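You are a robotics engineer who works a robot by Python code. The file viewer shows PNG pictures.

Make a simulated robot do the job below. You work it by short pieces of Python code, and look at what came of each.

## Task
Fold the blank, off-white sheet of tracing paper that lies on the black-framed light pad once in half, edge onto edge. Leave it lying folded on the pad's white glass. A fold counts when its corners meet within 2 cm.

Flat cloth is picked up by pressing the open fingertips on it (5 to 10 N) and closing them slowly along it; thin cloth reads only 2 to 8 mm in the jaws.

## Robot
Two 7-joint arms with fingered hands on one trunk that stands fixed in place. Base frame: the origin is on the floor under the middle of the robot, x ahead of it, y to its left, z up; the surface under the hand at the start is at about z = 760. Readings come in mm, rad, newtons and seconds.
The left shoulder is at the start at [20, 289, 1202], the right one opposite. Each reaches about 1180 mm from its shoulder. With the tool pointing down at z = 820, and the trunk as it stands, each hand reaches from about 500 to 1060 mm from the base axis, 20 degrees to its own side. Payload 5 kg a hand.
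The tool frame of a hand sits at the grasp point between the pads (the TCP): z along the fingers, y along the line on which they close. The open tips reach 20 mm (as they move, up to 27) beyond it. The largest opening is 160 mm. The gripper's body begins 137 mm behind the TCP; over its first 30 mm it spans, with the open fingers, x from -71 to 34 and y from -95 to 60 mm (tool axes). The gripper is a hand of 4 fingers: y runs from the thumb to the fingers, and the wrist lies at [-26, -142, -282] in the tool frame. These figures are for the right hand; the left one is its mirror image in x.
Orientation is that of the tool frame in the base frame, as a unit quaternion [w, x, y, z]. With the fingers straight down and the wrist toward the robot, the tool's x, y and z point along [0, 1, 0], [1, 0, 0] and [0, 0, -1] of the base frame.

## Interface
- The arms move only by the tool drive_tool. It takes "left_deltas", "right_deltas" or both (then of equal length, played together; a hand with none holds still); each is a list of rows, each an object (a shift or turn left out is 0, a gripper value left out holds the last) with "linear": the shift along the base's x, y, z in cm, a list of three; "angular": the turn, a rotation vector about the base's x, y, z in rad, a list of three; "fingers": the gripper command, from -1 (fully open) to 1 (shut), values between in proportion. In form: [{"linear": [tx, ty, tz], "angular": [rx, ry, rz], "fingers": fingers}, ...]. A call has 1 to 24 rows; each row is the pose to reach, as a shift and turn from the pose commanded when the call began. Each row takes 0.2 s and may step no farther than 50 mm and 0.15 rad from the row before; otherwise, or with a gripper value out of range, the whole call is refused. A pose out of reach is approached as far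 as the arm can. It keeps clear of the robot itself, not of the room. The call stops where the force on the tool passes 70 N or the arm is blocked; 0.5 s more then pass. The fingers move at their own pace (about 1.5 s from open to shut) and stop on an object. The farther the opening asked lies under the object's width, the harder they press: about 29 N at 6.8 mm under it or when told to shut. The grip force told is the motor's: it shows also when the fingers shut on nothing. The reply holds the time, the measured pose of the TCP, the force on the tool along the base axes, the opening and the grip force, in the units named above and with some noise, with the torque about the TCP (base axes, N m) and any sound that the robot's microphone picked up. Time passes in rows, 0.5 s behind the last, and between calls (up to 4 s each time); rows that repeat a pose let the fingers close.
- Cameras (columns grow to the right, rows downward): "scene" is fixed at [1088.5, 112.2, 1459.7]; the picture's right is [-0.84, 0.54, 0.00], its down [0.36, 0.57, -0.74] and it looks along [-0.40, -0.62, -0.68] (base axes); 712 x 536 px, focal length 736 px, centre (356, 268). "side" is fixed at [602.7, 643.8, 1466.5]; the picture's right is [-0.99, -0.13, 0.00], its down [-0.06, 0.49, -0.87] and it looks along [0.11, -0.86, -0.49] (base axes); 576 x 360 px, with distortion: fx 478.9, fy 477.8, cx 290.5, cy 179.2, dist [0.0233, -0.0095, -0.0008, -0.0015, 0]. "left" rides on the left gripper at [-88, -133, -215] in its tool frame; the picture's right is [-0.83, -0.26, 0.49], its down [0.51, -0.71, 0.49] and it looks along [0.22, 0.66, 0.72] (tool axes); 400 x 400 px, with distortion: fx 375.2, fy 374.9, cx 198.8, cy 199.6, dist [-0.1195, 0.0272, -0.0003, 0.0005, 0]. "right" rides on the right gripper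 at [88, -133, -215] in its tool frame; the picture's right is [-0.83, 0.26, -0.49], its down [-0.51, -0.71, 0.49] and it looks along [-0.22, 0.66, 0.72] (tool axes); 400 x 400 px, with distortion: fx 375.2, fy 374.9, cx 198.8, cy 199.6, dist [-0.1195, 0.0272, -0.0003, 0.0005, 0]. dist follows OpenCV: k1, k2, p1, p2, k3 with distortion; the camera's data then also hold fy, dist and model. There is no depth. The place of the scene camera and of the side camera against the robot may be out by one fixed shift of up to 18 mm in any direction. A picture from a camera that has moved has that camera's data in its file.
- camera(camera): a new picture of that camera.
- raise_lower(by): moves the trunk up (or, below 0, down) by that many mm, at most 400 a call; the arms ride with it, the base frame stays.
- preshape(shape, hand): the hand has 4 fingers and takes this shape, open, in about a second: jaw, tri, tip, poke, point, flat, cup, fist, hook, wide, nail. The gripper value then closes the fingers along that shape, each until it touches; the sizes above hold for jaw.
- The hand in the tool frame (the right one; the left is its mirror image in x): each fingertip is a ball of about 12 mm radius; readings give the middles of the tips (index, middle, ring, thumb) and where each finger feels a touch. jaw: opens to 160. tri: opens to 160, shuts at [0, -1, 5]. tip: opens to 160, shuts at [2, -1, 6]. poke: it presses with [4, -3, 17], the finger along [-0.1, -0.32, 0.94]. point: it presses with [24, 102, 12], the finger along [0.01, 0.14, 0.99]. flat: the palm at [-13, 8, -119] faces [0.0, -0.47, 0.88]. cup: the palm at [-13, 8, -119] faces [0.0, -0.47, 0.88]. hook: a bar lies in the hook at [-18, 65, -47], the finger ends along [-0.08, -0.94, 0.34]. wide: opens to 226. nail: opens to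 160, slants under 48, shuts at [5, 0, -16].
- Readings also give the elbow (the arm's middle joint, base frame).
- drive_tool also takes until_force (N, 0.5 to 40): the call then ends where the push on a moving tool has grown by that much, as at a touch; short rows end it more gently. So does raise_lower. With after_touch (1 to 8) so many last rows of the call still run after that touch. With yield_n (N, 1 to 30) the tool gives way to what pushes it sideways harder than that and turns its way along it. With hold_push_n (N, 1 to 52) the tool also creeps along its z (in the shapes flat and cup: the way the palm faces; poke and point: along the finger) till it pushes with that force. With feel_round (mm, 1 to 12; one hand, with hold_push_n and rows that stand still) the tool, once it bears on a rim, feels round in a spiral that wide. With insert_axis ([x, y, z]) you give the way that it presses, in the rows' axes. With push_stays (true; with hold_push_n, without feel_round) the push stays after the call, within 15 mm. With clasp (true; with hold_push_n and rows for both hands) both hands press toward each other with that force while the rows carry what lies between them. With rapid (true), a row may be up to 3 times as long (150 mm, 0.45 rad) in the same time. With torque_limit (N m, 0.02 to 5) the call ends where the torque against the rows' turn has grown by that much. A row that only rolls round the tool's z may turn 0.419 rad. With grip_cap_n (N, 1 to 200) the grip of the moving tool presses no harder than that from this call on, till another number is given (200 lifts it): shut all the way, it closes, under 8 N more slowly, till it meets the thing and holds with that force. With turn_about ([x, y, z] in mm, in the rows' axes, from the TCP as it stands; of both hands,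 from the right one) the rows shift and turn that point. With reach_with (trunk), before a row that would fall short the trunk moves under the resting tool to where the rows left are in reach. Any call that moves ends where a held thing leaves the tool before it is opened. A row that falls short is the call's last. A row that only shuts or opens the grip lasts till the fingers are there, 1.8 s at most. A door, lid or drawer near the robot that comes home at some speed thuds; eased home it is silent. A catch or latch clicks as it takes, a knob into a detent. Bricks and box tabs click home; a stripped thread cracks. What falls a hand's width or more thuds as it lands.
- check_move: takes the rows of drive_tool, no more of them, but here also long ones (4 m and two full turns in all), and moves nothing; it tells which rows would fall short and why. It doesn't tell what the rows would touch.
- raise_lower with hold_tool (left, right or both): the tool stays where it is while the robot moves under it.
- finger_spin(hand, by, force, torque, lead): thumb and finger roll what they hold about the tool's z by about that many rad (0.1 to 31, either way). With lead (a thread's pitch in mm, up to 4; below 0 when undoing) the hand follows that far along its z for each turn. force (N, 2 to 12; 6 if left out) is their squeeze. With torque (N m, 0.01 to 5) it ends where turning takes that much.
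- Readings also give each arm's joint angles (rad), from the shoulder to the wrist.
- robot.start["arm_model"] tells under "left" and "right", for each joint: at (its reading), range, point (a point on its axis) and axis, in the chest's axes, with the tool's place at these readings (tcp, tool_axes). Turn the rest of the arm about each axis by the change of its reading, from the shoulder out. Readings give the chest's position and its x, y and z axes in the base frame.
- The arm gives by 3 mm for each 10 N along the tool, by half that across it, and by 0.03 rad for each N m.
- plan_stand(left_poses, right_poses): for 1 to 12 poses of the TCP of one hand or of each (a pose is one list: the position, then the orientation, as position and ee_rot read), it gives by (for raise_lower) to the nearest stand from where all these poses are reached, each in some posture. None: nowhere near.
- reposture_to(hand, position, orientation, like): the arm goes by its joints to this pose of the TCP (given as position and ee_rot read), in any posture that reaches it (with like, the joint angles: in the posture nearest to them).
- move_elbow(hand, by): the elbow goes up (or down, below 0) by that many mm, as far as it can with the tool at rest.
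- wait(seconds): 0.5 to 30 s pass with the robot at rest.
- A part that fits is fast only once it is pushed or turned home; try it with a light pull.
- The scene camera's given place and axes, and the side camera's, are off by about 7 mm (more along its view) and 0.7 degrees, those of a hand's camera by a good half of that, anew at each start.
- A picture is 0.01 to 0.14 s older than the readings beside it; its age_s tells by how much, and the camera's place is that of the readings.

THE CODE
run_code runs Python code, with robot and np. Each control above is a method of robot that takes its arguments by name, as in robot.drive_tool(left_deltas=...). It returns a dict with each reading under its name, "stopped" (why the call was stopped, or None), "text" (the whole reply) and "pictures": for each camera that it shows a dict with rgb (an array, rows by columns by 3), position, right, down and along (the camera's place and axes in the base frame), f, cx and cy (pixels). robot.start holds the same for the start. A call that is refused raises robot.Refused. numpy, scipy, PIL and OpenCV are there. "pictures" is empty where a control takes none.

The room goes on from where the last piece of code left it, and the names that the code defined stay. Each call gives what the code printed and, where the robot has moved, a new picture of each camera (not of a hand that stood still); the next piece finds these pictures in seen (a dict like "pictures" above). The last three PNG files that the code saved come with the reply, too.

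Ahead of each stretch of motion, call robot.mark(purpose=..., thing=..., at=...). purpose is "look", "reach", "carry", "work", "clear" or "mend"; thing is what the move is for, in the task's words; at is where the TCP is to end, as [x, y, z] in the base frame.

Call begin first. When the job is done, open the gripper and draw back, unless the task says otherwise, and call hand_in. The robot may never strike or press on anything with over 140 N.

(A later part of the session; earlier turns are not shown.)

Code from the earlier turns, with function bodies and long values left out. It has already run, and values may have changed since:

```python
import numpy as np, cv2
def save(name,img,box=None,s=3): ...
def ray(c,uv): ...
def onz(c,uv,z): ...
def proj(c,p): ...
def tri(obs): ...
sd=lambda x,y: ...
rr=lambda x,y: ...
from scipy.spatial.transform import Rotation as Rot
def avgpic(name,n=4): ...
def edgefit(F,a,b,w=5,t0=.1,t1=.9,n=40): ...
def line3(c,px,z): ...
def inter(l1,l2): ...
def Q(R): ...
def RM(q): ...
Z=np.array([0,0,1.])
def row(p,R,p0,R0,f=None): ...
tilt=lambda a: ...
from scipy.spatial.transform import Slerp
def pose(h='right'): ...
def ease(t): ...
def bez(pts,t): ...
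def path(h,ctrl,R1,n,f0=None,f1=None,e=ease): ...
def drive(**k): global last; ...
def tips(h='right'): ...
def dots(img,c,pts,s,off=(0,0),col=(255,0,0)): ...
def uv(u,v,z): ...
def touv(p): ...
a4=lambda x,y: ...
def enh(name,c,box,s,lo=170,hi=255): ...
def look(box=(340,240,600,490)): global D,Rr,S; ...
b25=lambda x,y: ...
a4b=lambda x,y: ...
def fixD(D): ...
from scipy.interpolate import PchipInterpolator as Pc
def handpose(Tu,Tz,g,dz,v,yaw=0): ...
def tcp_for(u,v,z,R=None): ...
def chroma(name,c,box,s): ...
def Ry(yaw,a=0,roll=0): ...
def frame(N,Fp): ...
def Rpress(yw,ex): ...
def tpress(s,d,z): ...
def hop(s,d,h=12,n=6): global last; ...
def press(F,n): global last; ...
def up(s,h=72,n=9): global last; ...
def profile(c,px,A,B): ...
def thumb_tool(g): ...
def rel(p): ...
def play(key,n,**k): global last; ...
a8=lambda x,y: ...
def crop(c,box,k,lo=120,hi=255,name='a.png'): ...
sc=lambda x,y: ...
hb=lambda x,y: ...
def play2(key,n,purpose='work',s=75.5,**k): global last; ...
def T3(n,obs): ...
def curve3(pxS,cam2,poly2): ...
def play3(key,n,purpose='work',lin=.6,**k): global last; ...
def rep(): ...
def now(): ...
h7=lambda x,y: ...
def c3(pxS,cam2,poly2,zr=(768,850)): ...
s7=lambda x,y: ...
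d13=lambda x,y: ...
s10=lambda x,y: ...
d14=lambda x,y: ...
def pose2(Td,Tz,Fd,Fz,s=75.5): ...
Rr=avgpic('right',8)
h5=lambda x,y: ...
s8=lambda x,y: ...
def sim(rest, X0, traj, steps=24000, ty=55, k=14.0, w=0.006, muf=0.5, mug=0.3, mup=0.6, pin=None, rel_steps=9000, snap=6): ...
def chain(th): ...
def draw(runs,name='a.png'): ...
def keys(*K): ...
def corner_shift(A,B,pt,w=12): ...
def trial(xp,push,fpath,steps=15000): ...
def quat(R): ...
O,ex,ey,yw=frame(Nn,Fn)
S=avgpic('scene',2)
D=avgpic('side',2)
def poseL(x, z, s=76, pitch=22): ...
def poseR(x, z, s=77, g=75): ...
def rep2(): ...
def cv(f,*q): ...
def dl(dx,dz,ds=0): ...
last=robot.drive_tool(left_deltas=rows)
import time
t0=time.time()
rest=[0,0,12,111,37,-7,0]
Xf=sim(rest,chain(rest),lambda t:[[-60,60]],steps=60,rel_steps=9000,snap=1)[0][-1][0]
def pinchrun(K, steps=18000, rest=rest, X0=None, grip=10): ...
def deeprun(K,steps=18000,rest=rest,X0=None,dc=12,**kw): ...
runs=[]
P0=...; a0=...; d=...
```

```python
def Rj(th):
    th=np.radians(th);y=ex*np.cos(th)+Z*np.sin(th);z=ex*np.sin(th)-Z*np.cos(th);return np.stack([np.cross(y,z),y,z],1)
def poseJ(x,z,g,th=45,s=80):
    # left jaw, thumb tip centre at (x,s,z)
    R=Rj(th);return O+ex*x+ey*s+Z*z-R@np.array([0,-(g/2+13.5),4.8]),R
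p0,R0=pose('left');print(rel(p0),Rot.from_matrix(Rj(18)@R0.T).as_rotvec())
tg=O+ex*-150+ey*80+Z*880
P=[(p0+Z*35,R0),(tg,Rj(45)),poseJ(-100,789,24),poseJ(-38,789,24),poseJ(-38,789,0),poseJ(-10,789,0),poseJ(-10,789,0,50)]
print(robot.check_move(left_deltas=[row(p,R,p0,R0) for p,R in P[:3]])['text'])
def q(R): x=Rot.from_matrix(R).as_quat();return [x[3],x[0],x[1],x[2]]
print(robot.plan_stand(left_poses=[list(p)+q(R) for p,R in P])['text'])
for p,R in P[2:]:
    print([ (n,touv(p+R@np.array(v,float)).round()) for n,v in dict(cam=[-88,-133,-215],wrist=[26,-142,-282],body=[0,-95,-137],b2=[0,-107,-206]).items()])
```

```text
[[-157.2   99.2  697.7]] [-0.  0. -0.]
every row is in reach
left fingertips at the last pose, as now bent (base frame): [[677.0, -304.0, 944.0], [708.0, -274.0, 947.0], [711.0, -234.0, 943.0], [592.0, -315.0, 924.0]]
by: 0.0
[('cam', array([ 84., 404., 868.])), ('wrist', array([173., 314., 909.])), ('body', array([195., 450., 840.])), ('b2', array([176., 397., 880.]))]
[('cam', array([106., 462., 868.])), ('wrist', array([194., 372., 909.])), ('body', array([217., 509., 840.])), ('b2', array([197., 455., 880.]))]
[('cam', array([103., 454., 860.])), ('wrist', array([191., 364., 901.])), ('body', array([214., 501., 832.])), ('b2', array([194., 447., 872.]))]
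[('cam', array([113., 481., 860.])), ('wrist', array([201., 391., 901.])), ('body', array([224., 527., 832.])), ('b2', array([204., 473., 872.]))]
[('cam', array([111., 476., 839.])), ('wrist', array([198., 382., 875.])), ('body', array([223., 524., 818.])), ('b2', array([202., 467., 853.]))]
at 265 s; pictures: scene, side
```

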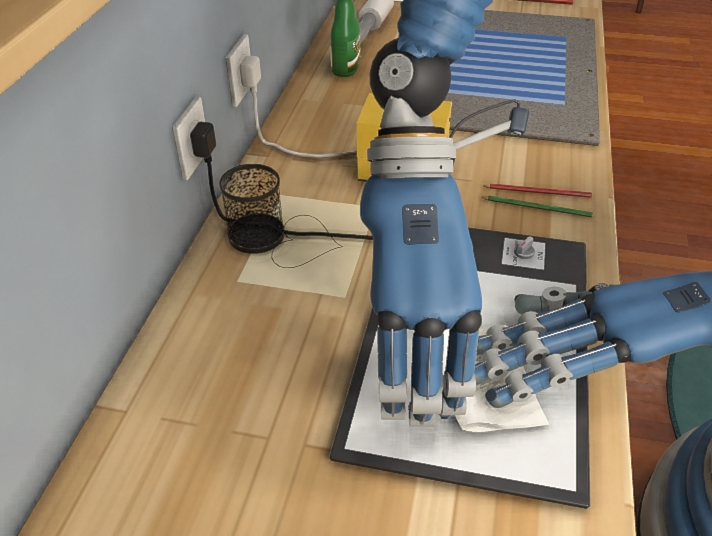

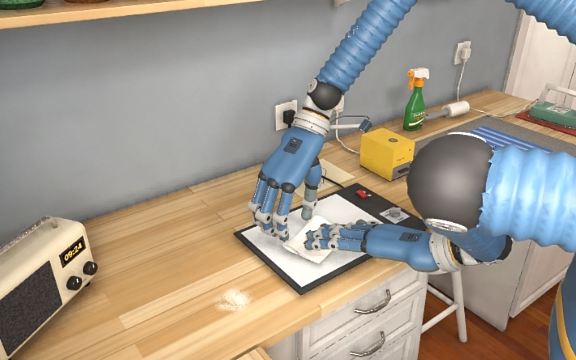

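```python
p0,R0=pose('left');tg=O+ex*-165+ey*80+Z*875;R1=Rj(45)
Lr=[dl(-3.5,3),dl(-4.5,10),dl(-5,22),dl(-7,38)]
pa=p0+ex*-7+Z*38;sl=Slerp([0,1],Rot.from_matrix([R0,R1]));n=8
for i in range(1,n+1):
    t=np.sin(np.pi/2*i/n);Lr.append(row(pa+(tg-pa)*t,sl(ease(i/n)).as_matrix(),p0,R0))
TT=np.array(last['left_fingertips'],float)
for r in Lr[3::2]:
    R=Rot.from_rotvec(r.get('angular',[0,0,0])).as_matrix()@R0;print(rel(p0+np.array(r['linear'])*10+TT@R.T)[1])
Rw=[dl(0,0)]*3+[dl(7*ease(min(1,i/4)),-10*ease(np.clip((i-2)/6,0,1))) for i in range(1,10)]
robot.mark(purpose='reach',thing='top half of the sheet of tracing paper',at=tg.tolist())
last=robot.drive_tool(left_deltas=Lr,right_deltas=Rw);rep2()
last=robot.preshape(shape='jaw',hand='left');rep2();print(last['left_fingertips'],last['left_finger_gap'])
look()
```

```text
[-16.3  76.5 821.6]
[-22.7  69.9 884.9]
[-38.9  65.1 950.4]
[-57.8  62.  998.3]
[ -67.3   61.  1016. ]
None 268.2 L [-0.3, -0.4, 0.3] None R [-0.5, 0.1, 0.2] None
[[ -78.4  100.8 1008.4]
 [ -61.3   62.  1011. ]
 [ -76.5   23.1 1006.6]
 [-150.   146.4  988.5]]
[[ 42.3  26.5 787. ]
 [ 42.  128.1 789.2]]
None 269.1 L [-0.4, 0.8, 0.8] None R [0.5, 0.3, 0.4] None
[[ -95.4   89.7  928.5]
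 [ -89.1   61.7  934.4]
 [ -90.3   32.4  945.2]
 [-220.7   91.5  810.7]]
[[ 42.2  26.5 786.8]
 [ 42.  128.1 789.2]]
[[-9.4, 88.1, 5.8], [18.7, 96.6, 5.8], [48.0, 103.0, -2.8], [-12.0, -83.9, 6.2]] 152.4
at 270 s; pictures: scene, right, left, side, a.png, b.png, c.png
```

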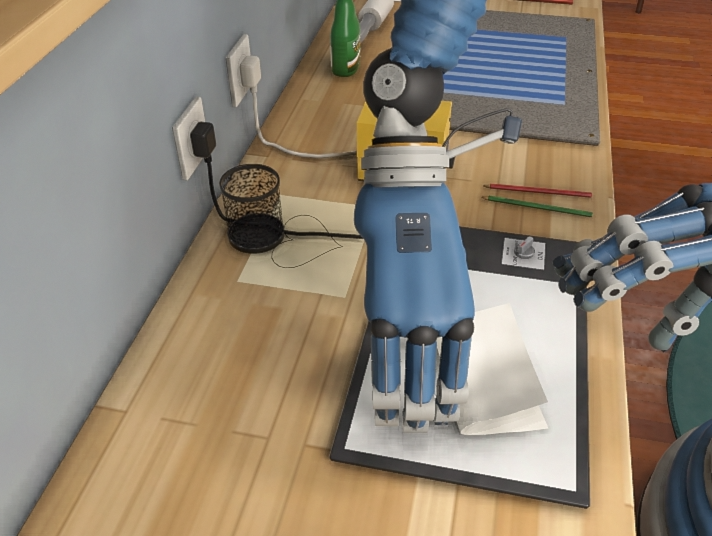

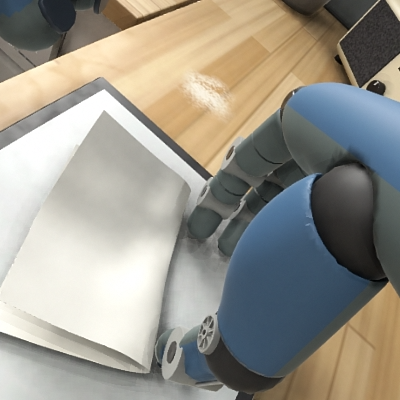

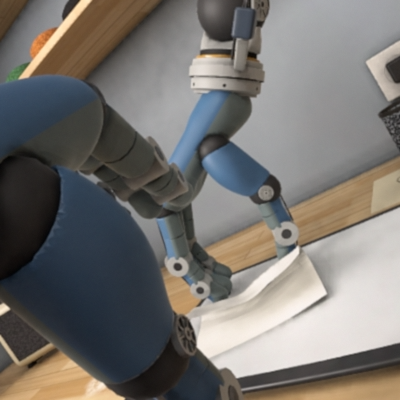

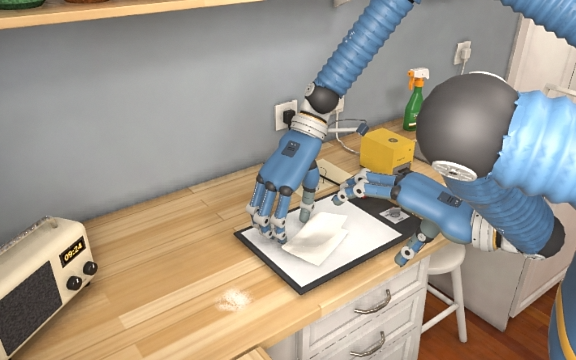

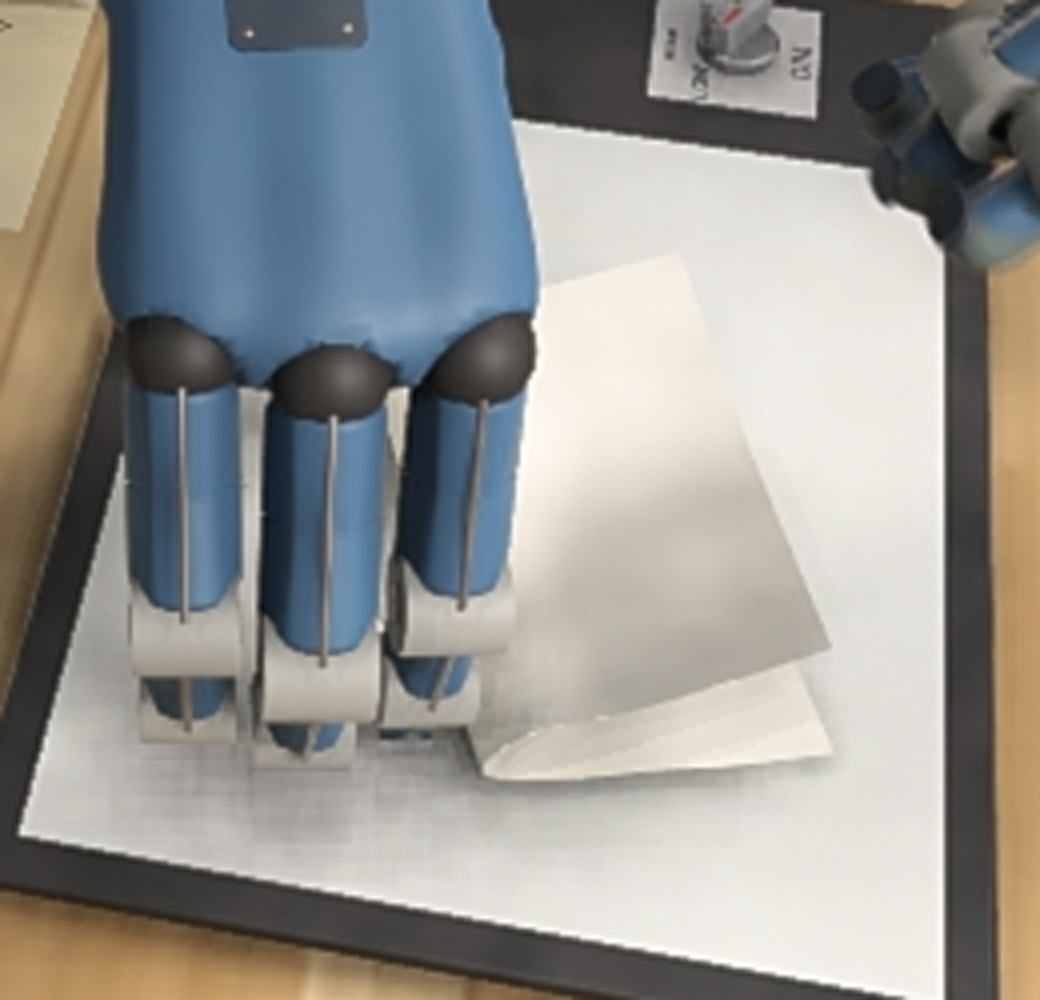

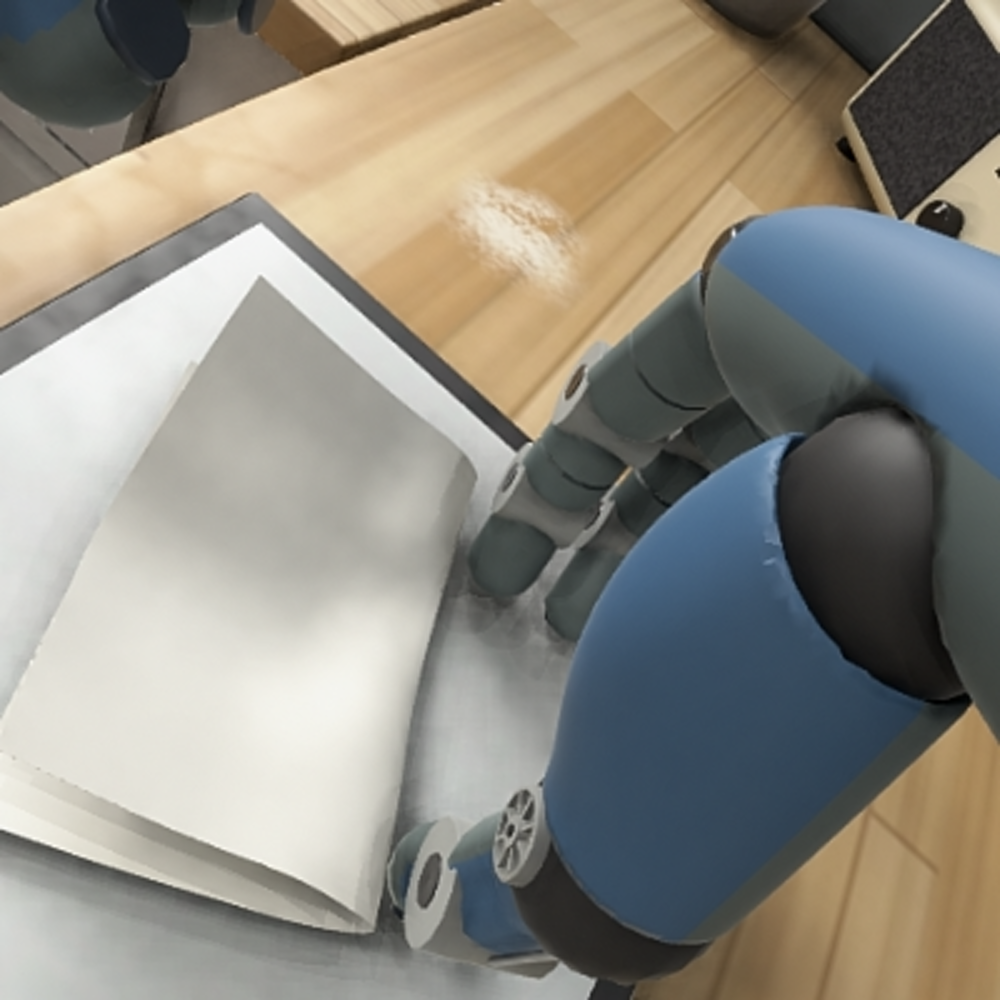

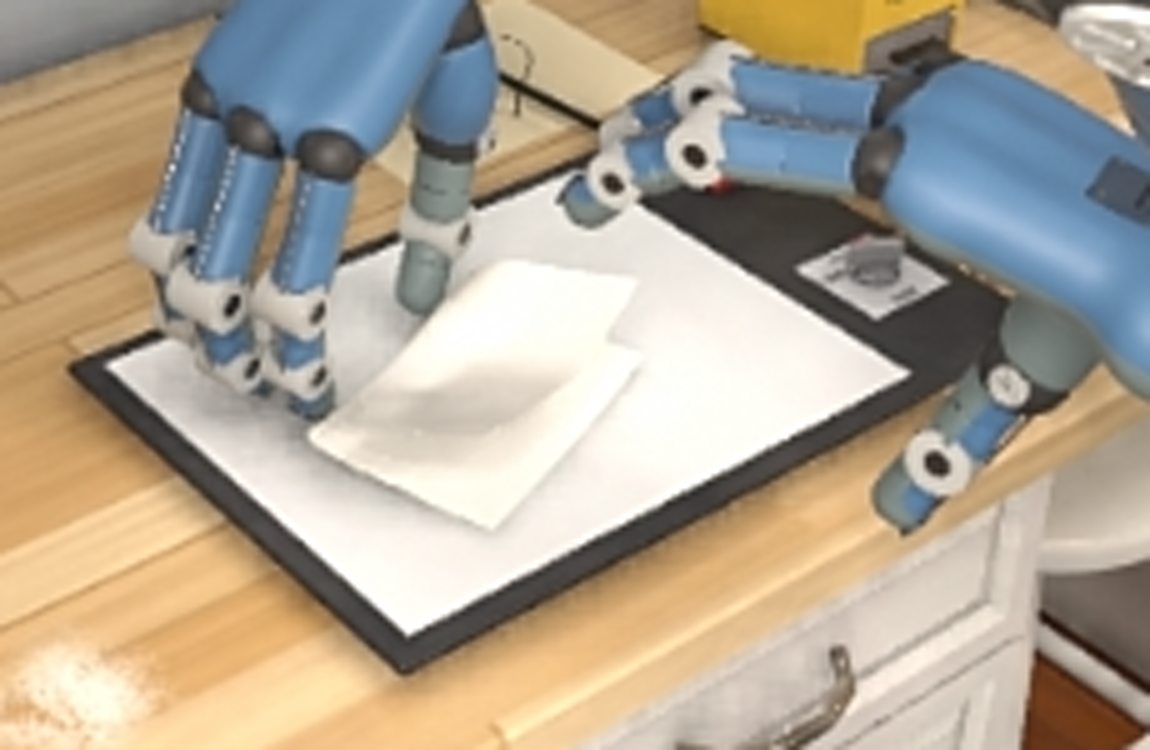

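```python
Df=fixD(D);L=avgpic('left');save('b.png',L['rgb'].astype(np.uint8),(160,220,360,380),5)
tN=T3('near top',[(S,a4(831,647)),(Rr,b25(260,276))])
bN=T3('near bottom',[(S,a4(832,752)),(Rr,b25(192,362)),(Df,sd(495,530))])
tF=T3('far top',[(S,a4(682,253)),(Df,sd(638,277))])
print('far bottom',rel(onz(Df,sd(641,355),773)))
cN=T3('near crease',[(S,a4(482,772)),(Rr,b25(476,472)),(Df,sd(307,435))])
print('far crease',rel(onz(Rr,b25(374,933),780)))
print(np.linalg.norm(tN-bN))
for n,p in dict(tN=tN,tF=tF,bN=bN).items(): print(n,(proj(L,p)[0]-[160,220])*5)
```

```text
near top [-65.    3.7 820.4] [3. 3.]
near bottom [-73.4   2.5 772.8] [3.2 3.4 0.4]
far top [-69.9 148.7 824.8] [0.5 0.5]
far bottom [[-70.2 157.7 773. ]]
near crease [ 25.6   1.8 785.4] [0.8 0.6 0.5]
far crease [[ 30.5 147.5 780. ]]
48.35079249356517
tN [ 76.9 490.7]
tF [705.  142.2]
bN [190.  699.1]
at 272 s; pictures: b.png
```

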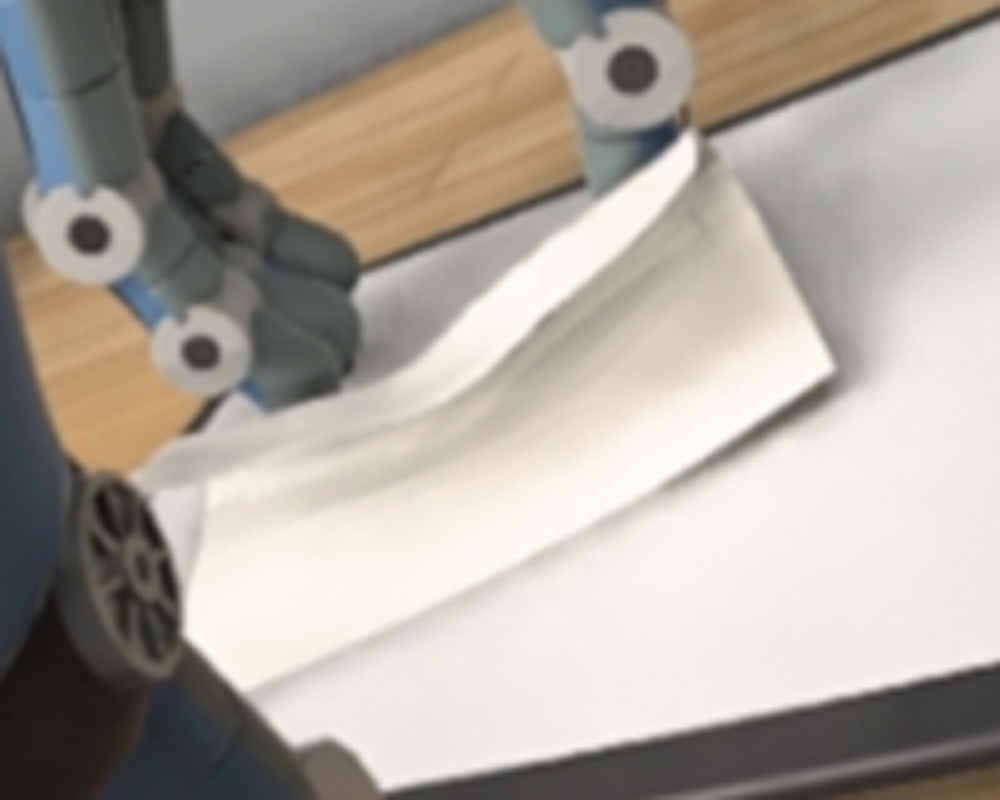

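```python
l5=lambda x,y:((x+.5)/5-.5+160,(y+.5)/5-.5+220)
px=[a4(831,647),a4(806,585),a4(782,522),a4(757,455),a4(733,390),a4(708,322),a4(682,253)]
print(c3(px,L,[l5(*q) for q in [(705,150),(600,270),(520,340),(440,405),(300,455),(210,478),(140,490),(70,500)]]))
print(c3(px,L,[l5(*q) for q in [(690,130),(560,240),(410,370),(300,402),(180,440),(130,480),(70,500)]]))
print(c3(px[:5],Rr,[b25(*q) for q in [(260,276),(180,398),(100,525),(50,625),(0,745)]]))
crop(S,(450,295,560,445),7,150,250,'a.png')
crop(L,(170,235,335,365),6,150,255,'b.png')
```

```text
[[-68.    3.4 820.8]
 [-71.2  30.  813.5]
 [-73.7  56.  809. ]
 [-75.4  83.  806.8]
 [-74.3 104.7 811.2]
 [-72.8 127.4 817. ]
 [-70.  148.9 825.2]]
[[-68.    3.4 820.8]
 [-68.3  24.8 820.5]
 [-69.5  48.4 818.8]
 [-72.1  76.7 814.5]
 [-71.2  98.5 818.5]
 [-70.1 121.7 823.2]
 [-68.7 146.1 828.2]]
[[-67.8   3.1 821.2]
 [-63.5  16.4 831.8]
 [-62.1  34.8 836.2]
 [-63.8  60.8 834. ]
 [-65.4  87.  832. ]]
at 272 s; pictures: a.png, b.png
```

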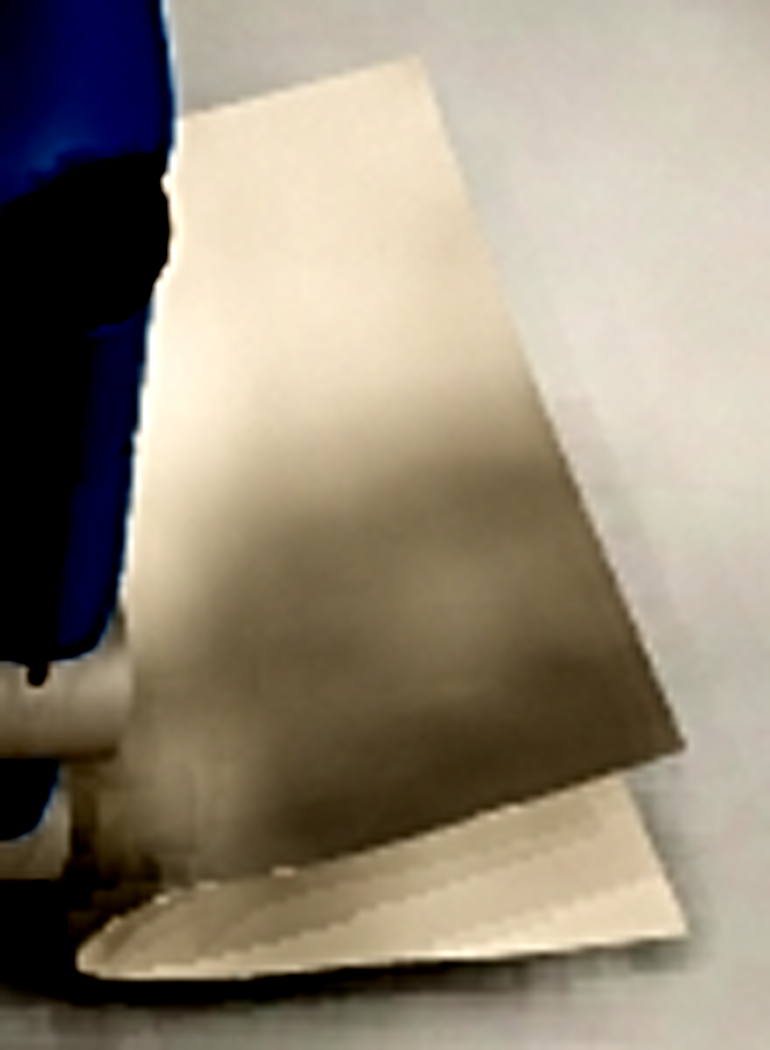

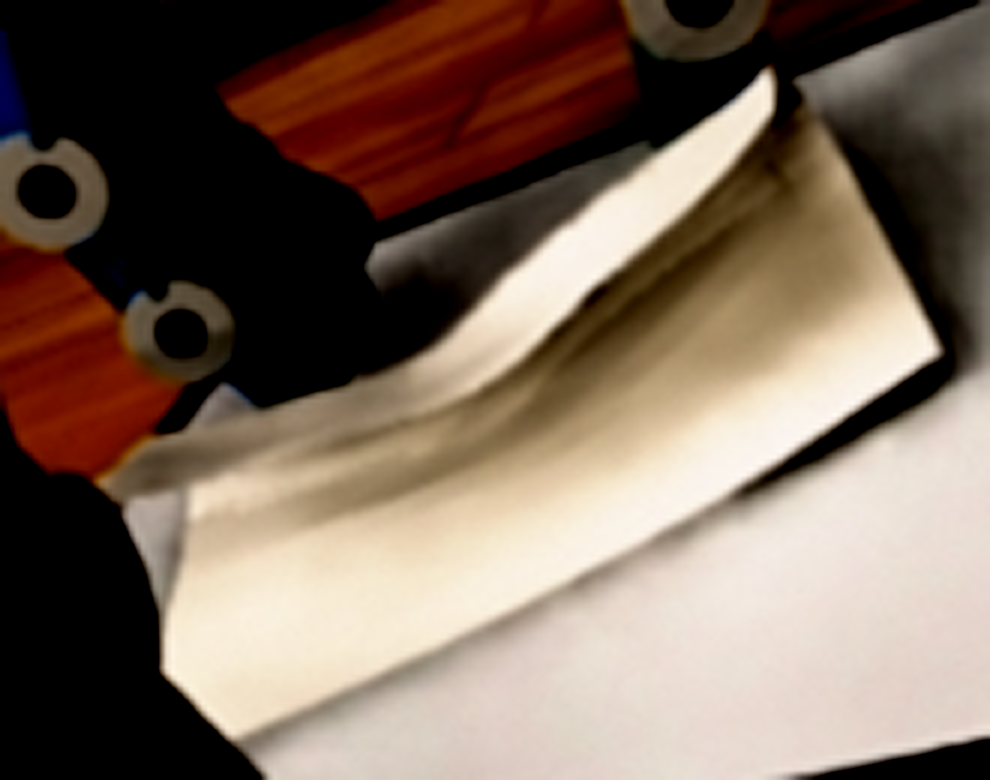

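```python
def playL(key,n,purpose='work',lin=.5,thing='top half of the sheet of tracing paper',go=True,**k):
    # key rows: thumb x, thumb z, gap, pitch, s ; first key = as commanded now
    global last,cmdL
    key=np.array(key,float);f=Pc(np.linspace(0,1,len(key)),key);p0,R0=poseJ(*key[0]) if k.pop('cmd',False) else pose('left');rows=[]
    for i in range(1,n+1):
        q_=f(lin*i/n+(1-lin)*ease(i/n));p,R=poseJ(*q_);rows.append(row(p,R,p0,R0,min(1,1-q_[2]/80)))
    if not go: return robot.check_move(left_deltas=rows)['text']
    robot.mark(purpose=purpose,thing=thing,at=p.tolist())
    last=robot.drive_tool(left_deltas=rows,**k);cmdL=key[-1];rep2();print(last['left_finger_gap'],last['left_gripper_force'])
p0,R0=pose('left');T0=rel(p0+R0@np.array([0,-93.5,4.8]))[0];print(T0)
key=[(T0[0],T0[2],160,45,T0[1]),(-160,812,80,45,80),(-120,803,42,45,80),(-97,794,40,45,80)]
playL(key,11,'reach')
look();L=avgpic('left');save('b.png',L['rgb'].astype(np.uint8),None,2.5);print(last['left_fingertips'])
```

```text
[-228.7   79.5  805.2]
None 274.5 L [-0.4, -0.4, -0.3] None R [-0.7, -0.4, 0.3] None
[[-48.9  89.5 840.6]
 [-48.8  59.9 839.6]
 [-52.8  30.2 844.6]
 [-96.6  79.4 794.8]]
[[ 42.2  26.4 786.8]
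 [ 42.  128.  789.2]]
41.2 0.0
[[-11.1, 32.1, 5.2], [18.5, 31.6, 5.9], [48.2, 32.4, -0.5], [-0.8, -33.9, 3.8]]
at 274 s; pictures: scene, left, side, a.png, c.png, b.png
```

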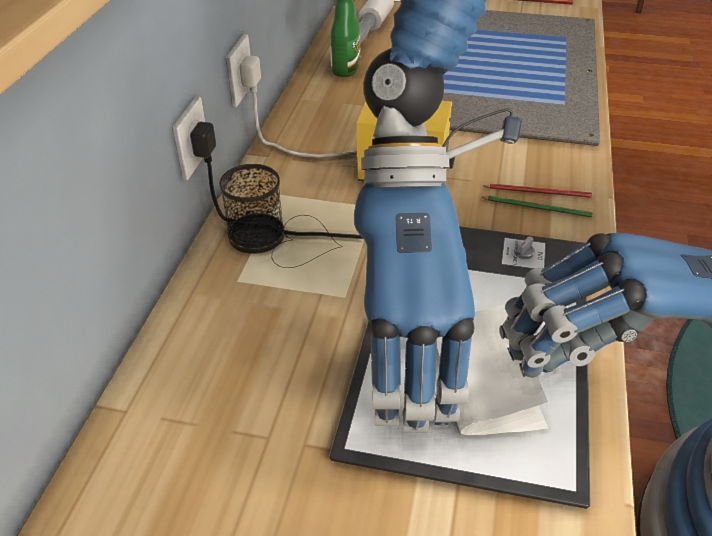

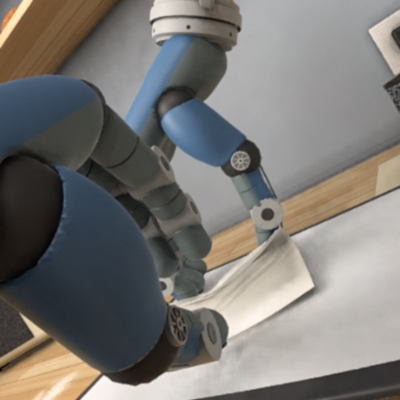

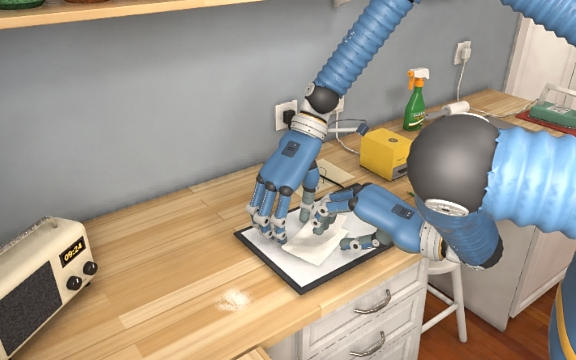

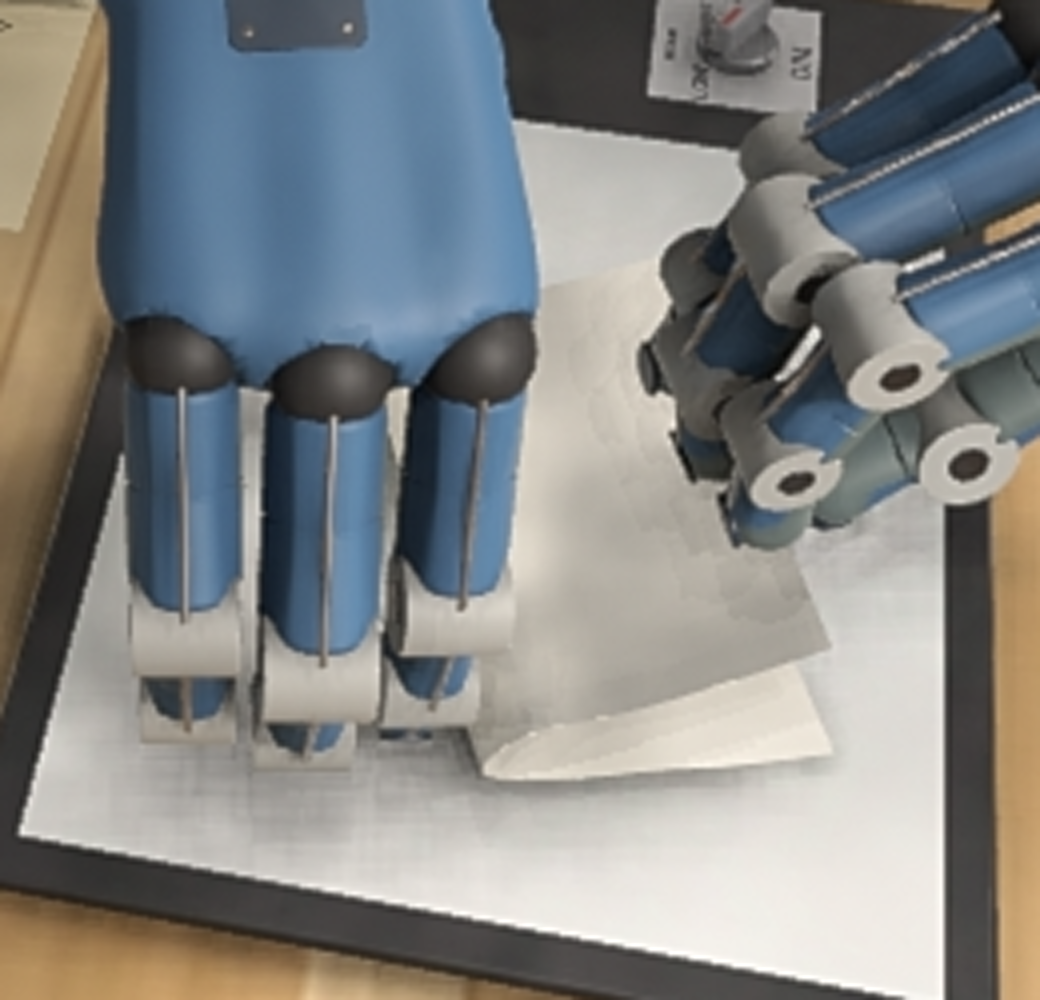

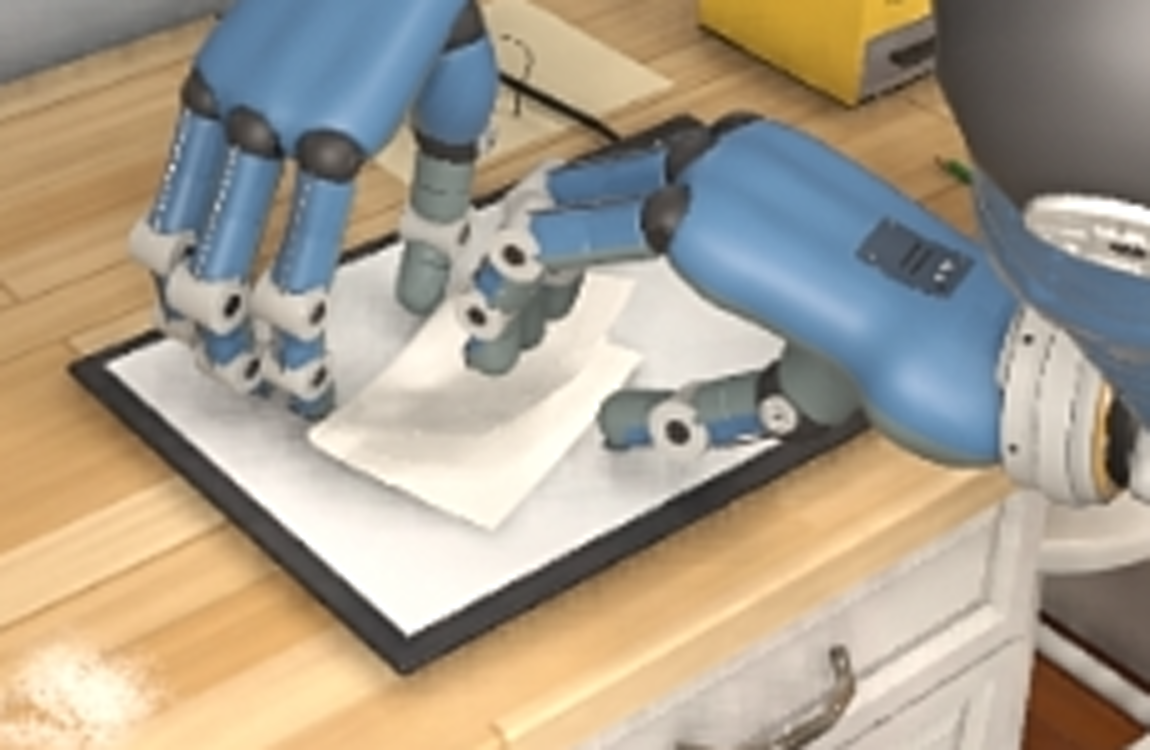

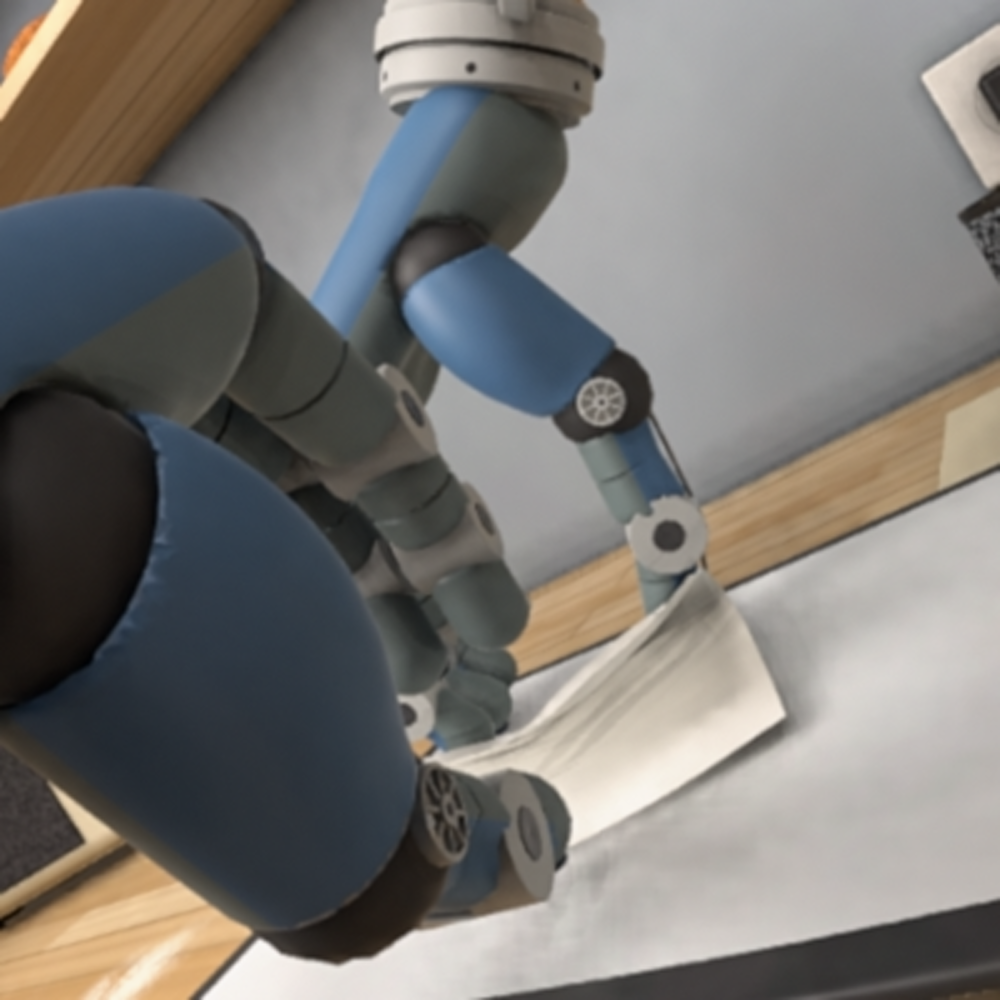

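```python
Df=fixD(D)
T3('IP',[(S,a4(967,466)),(Df,sd(679,431))]);T3('MCP',[(S,(629,335.5)),(Df,sd(778,411))])
A_=O+ey*94;
for n,q_ in dict(IP=(528,838),MCP=(443,812),IPrim=(535,900),nail=(560,865)).items():
    for s_ in (92,95,80): print(n,s_,profile(L,[b25(*q_)],O+ey*s_,O+ey*s_+ex))
T3('ring DIP',[(S,a4(795,482)),(Df,sd(476,316))]);T3('ring PIP',[(S,a4(898,377)),(Df,sd(514,254))])
crop(D,(325,215,400,265),14,0,255,'c.png')
print(proj(L,tips('left')[3])*2.5)
```

```text
IP [-131.8   66.1  811. ] [0.8 0.8]
MCP [-178.5   61.1  844.2] [1. 1.]
IP 92 [[-134.6  802.9]]
IP 95 [[-142.   805.9]]
IP 80 [[-105.2  790.9]]
MCP 92 [[-163.   826.4]]
MCP 95 [[-169.2  828.4]]
MCP 80 [[-138.  818.]]
IPrim 92 [[-149.7  796.3]]
IPrim 95 [[-156.5  799.6]]
IPrim 80 [[-122.7  783.3]]
nail 92 [[-127.4  790.7]]
nail 95 [[-135.   794.2]]
nail 80 [[-96.8 776.8]]
ring DIP [-53.4  17.4 873.3] [0.9 0.9]
ring PIP [-72.2  14.6 913.6] [0.9 0.9]
[[521.8 809.7]]
at 274 s; pictures: c.png
```

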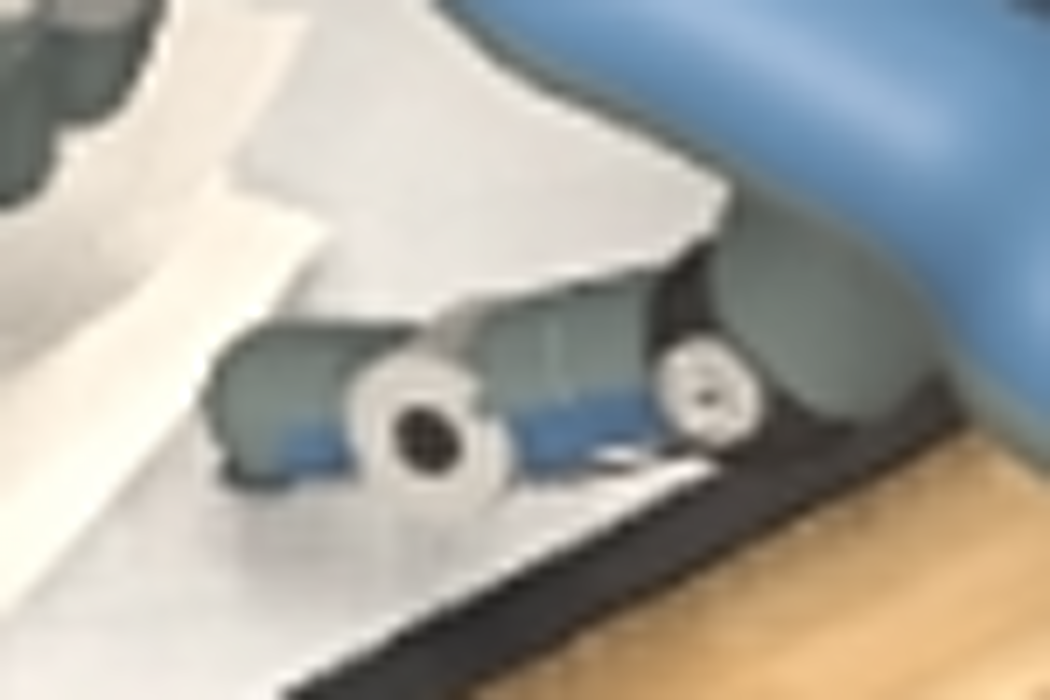

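```python
print((proj(Df,tips('left')[3])[0]-[325,215]+.5)*14)
c14=lambda x,y:((x+.5)/14-.5+325,(y+.5)/14-.5+215)
for q_ in [(215,460),(250,487),(200,400),(290,325)]:
    print(q_,[profile(Df,[c14(*q_)],O+ey*s_,O+ey*s_+ex)[0] for s_ in (73,79.4)])
crop(L,(170,295,250,380),12,0,200,'b.png')
print((proj(L,tips('left')[3])[0]-[170,295]+.5)*12)
```

```text
[269.2 401.7]
(215, 460) [array([-90.5, 784.5]), array([-87.6, 779.1])]
(250, 487) [array([-97.1, 781.6]), array([-94.3, 776.2])]
(200, 400) [array([-87.2, 795.5]), array([-84.2, 790.2])]
(290, 325) [array([-102.3,  816.7]), array([-99.4, 811.5])]
[470.5 352.7]
at 274 s; pictures: b.png
```

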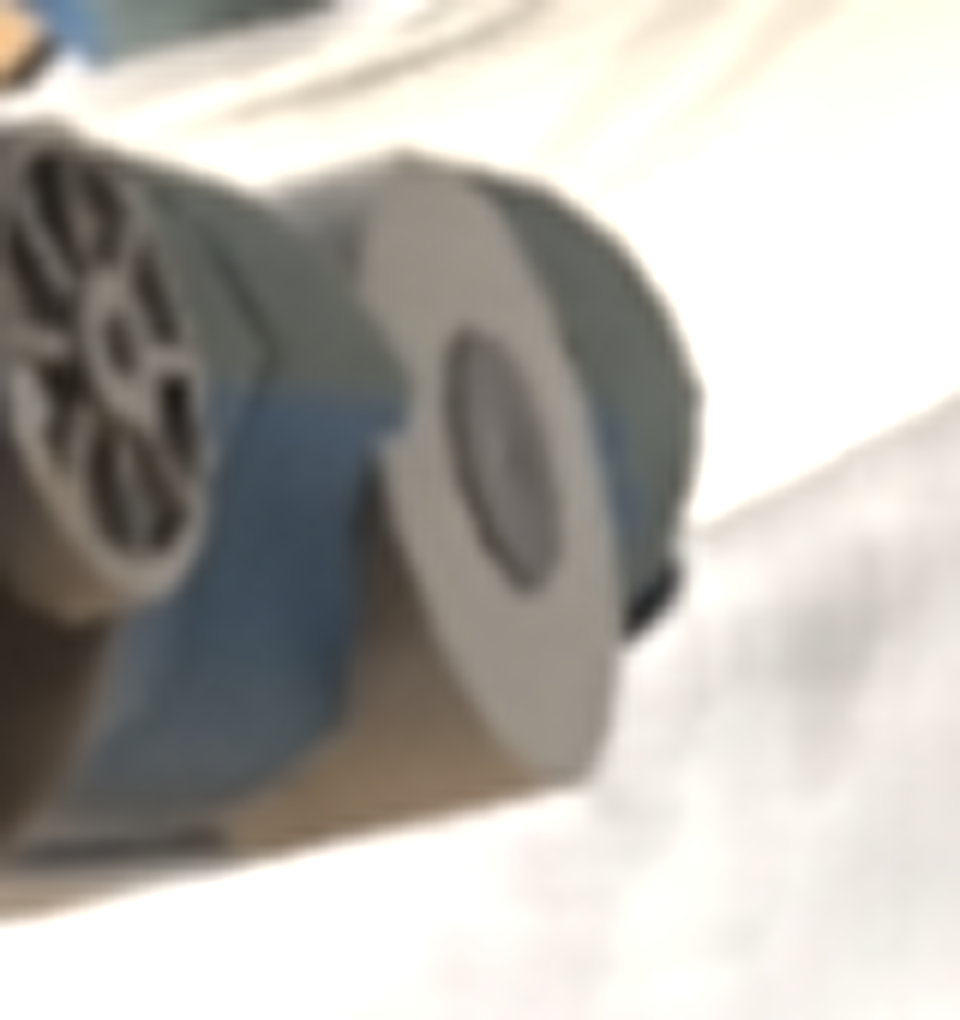

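```python
key=[(-97,794,40,45,80),(-79,792.3,37,45,79),(-61,791.3,29,45,78),(-47,790.8,18,45,78)]
playL(key,11,'reach',cmd=True,grip_cap_n=8)
look();L=avgpic('left');save('c.png',L['rgb'].astype(np.uint8),(130,180,380,400),4);print(last['left_fingertips'])
```

```text
None 277.3 L [0.5, -0.2, 0.5] None R [0.2, -0.4, -0.7] None
[[-13.3  88.4 820.6]
 [-13.8  58.3 820.8]
 [-18.6  30.1 825. ]
 [-46.4  77.7 790.1]]
[[ 42.2  26.4 786.9]
 [ 42.  128.  789.3]]
19.8 0.0
[[-10.2, 22.5, 6.2], [19.9, 22.4, 5.7], [48.1, 22.1, -0.7], [0.7, -22.4, 4.3]]
at 277 s; pictures: scene, left, side, a.png, b.png, c.png
```

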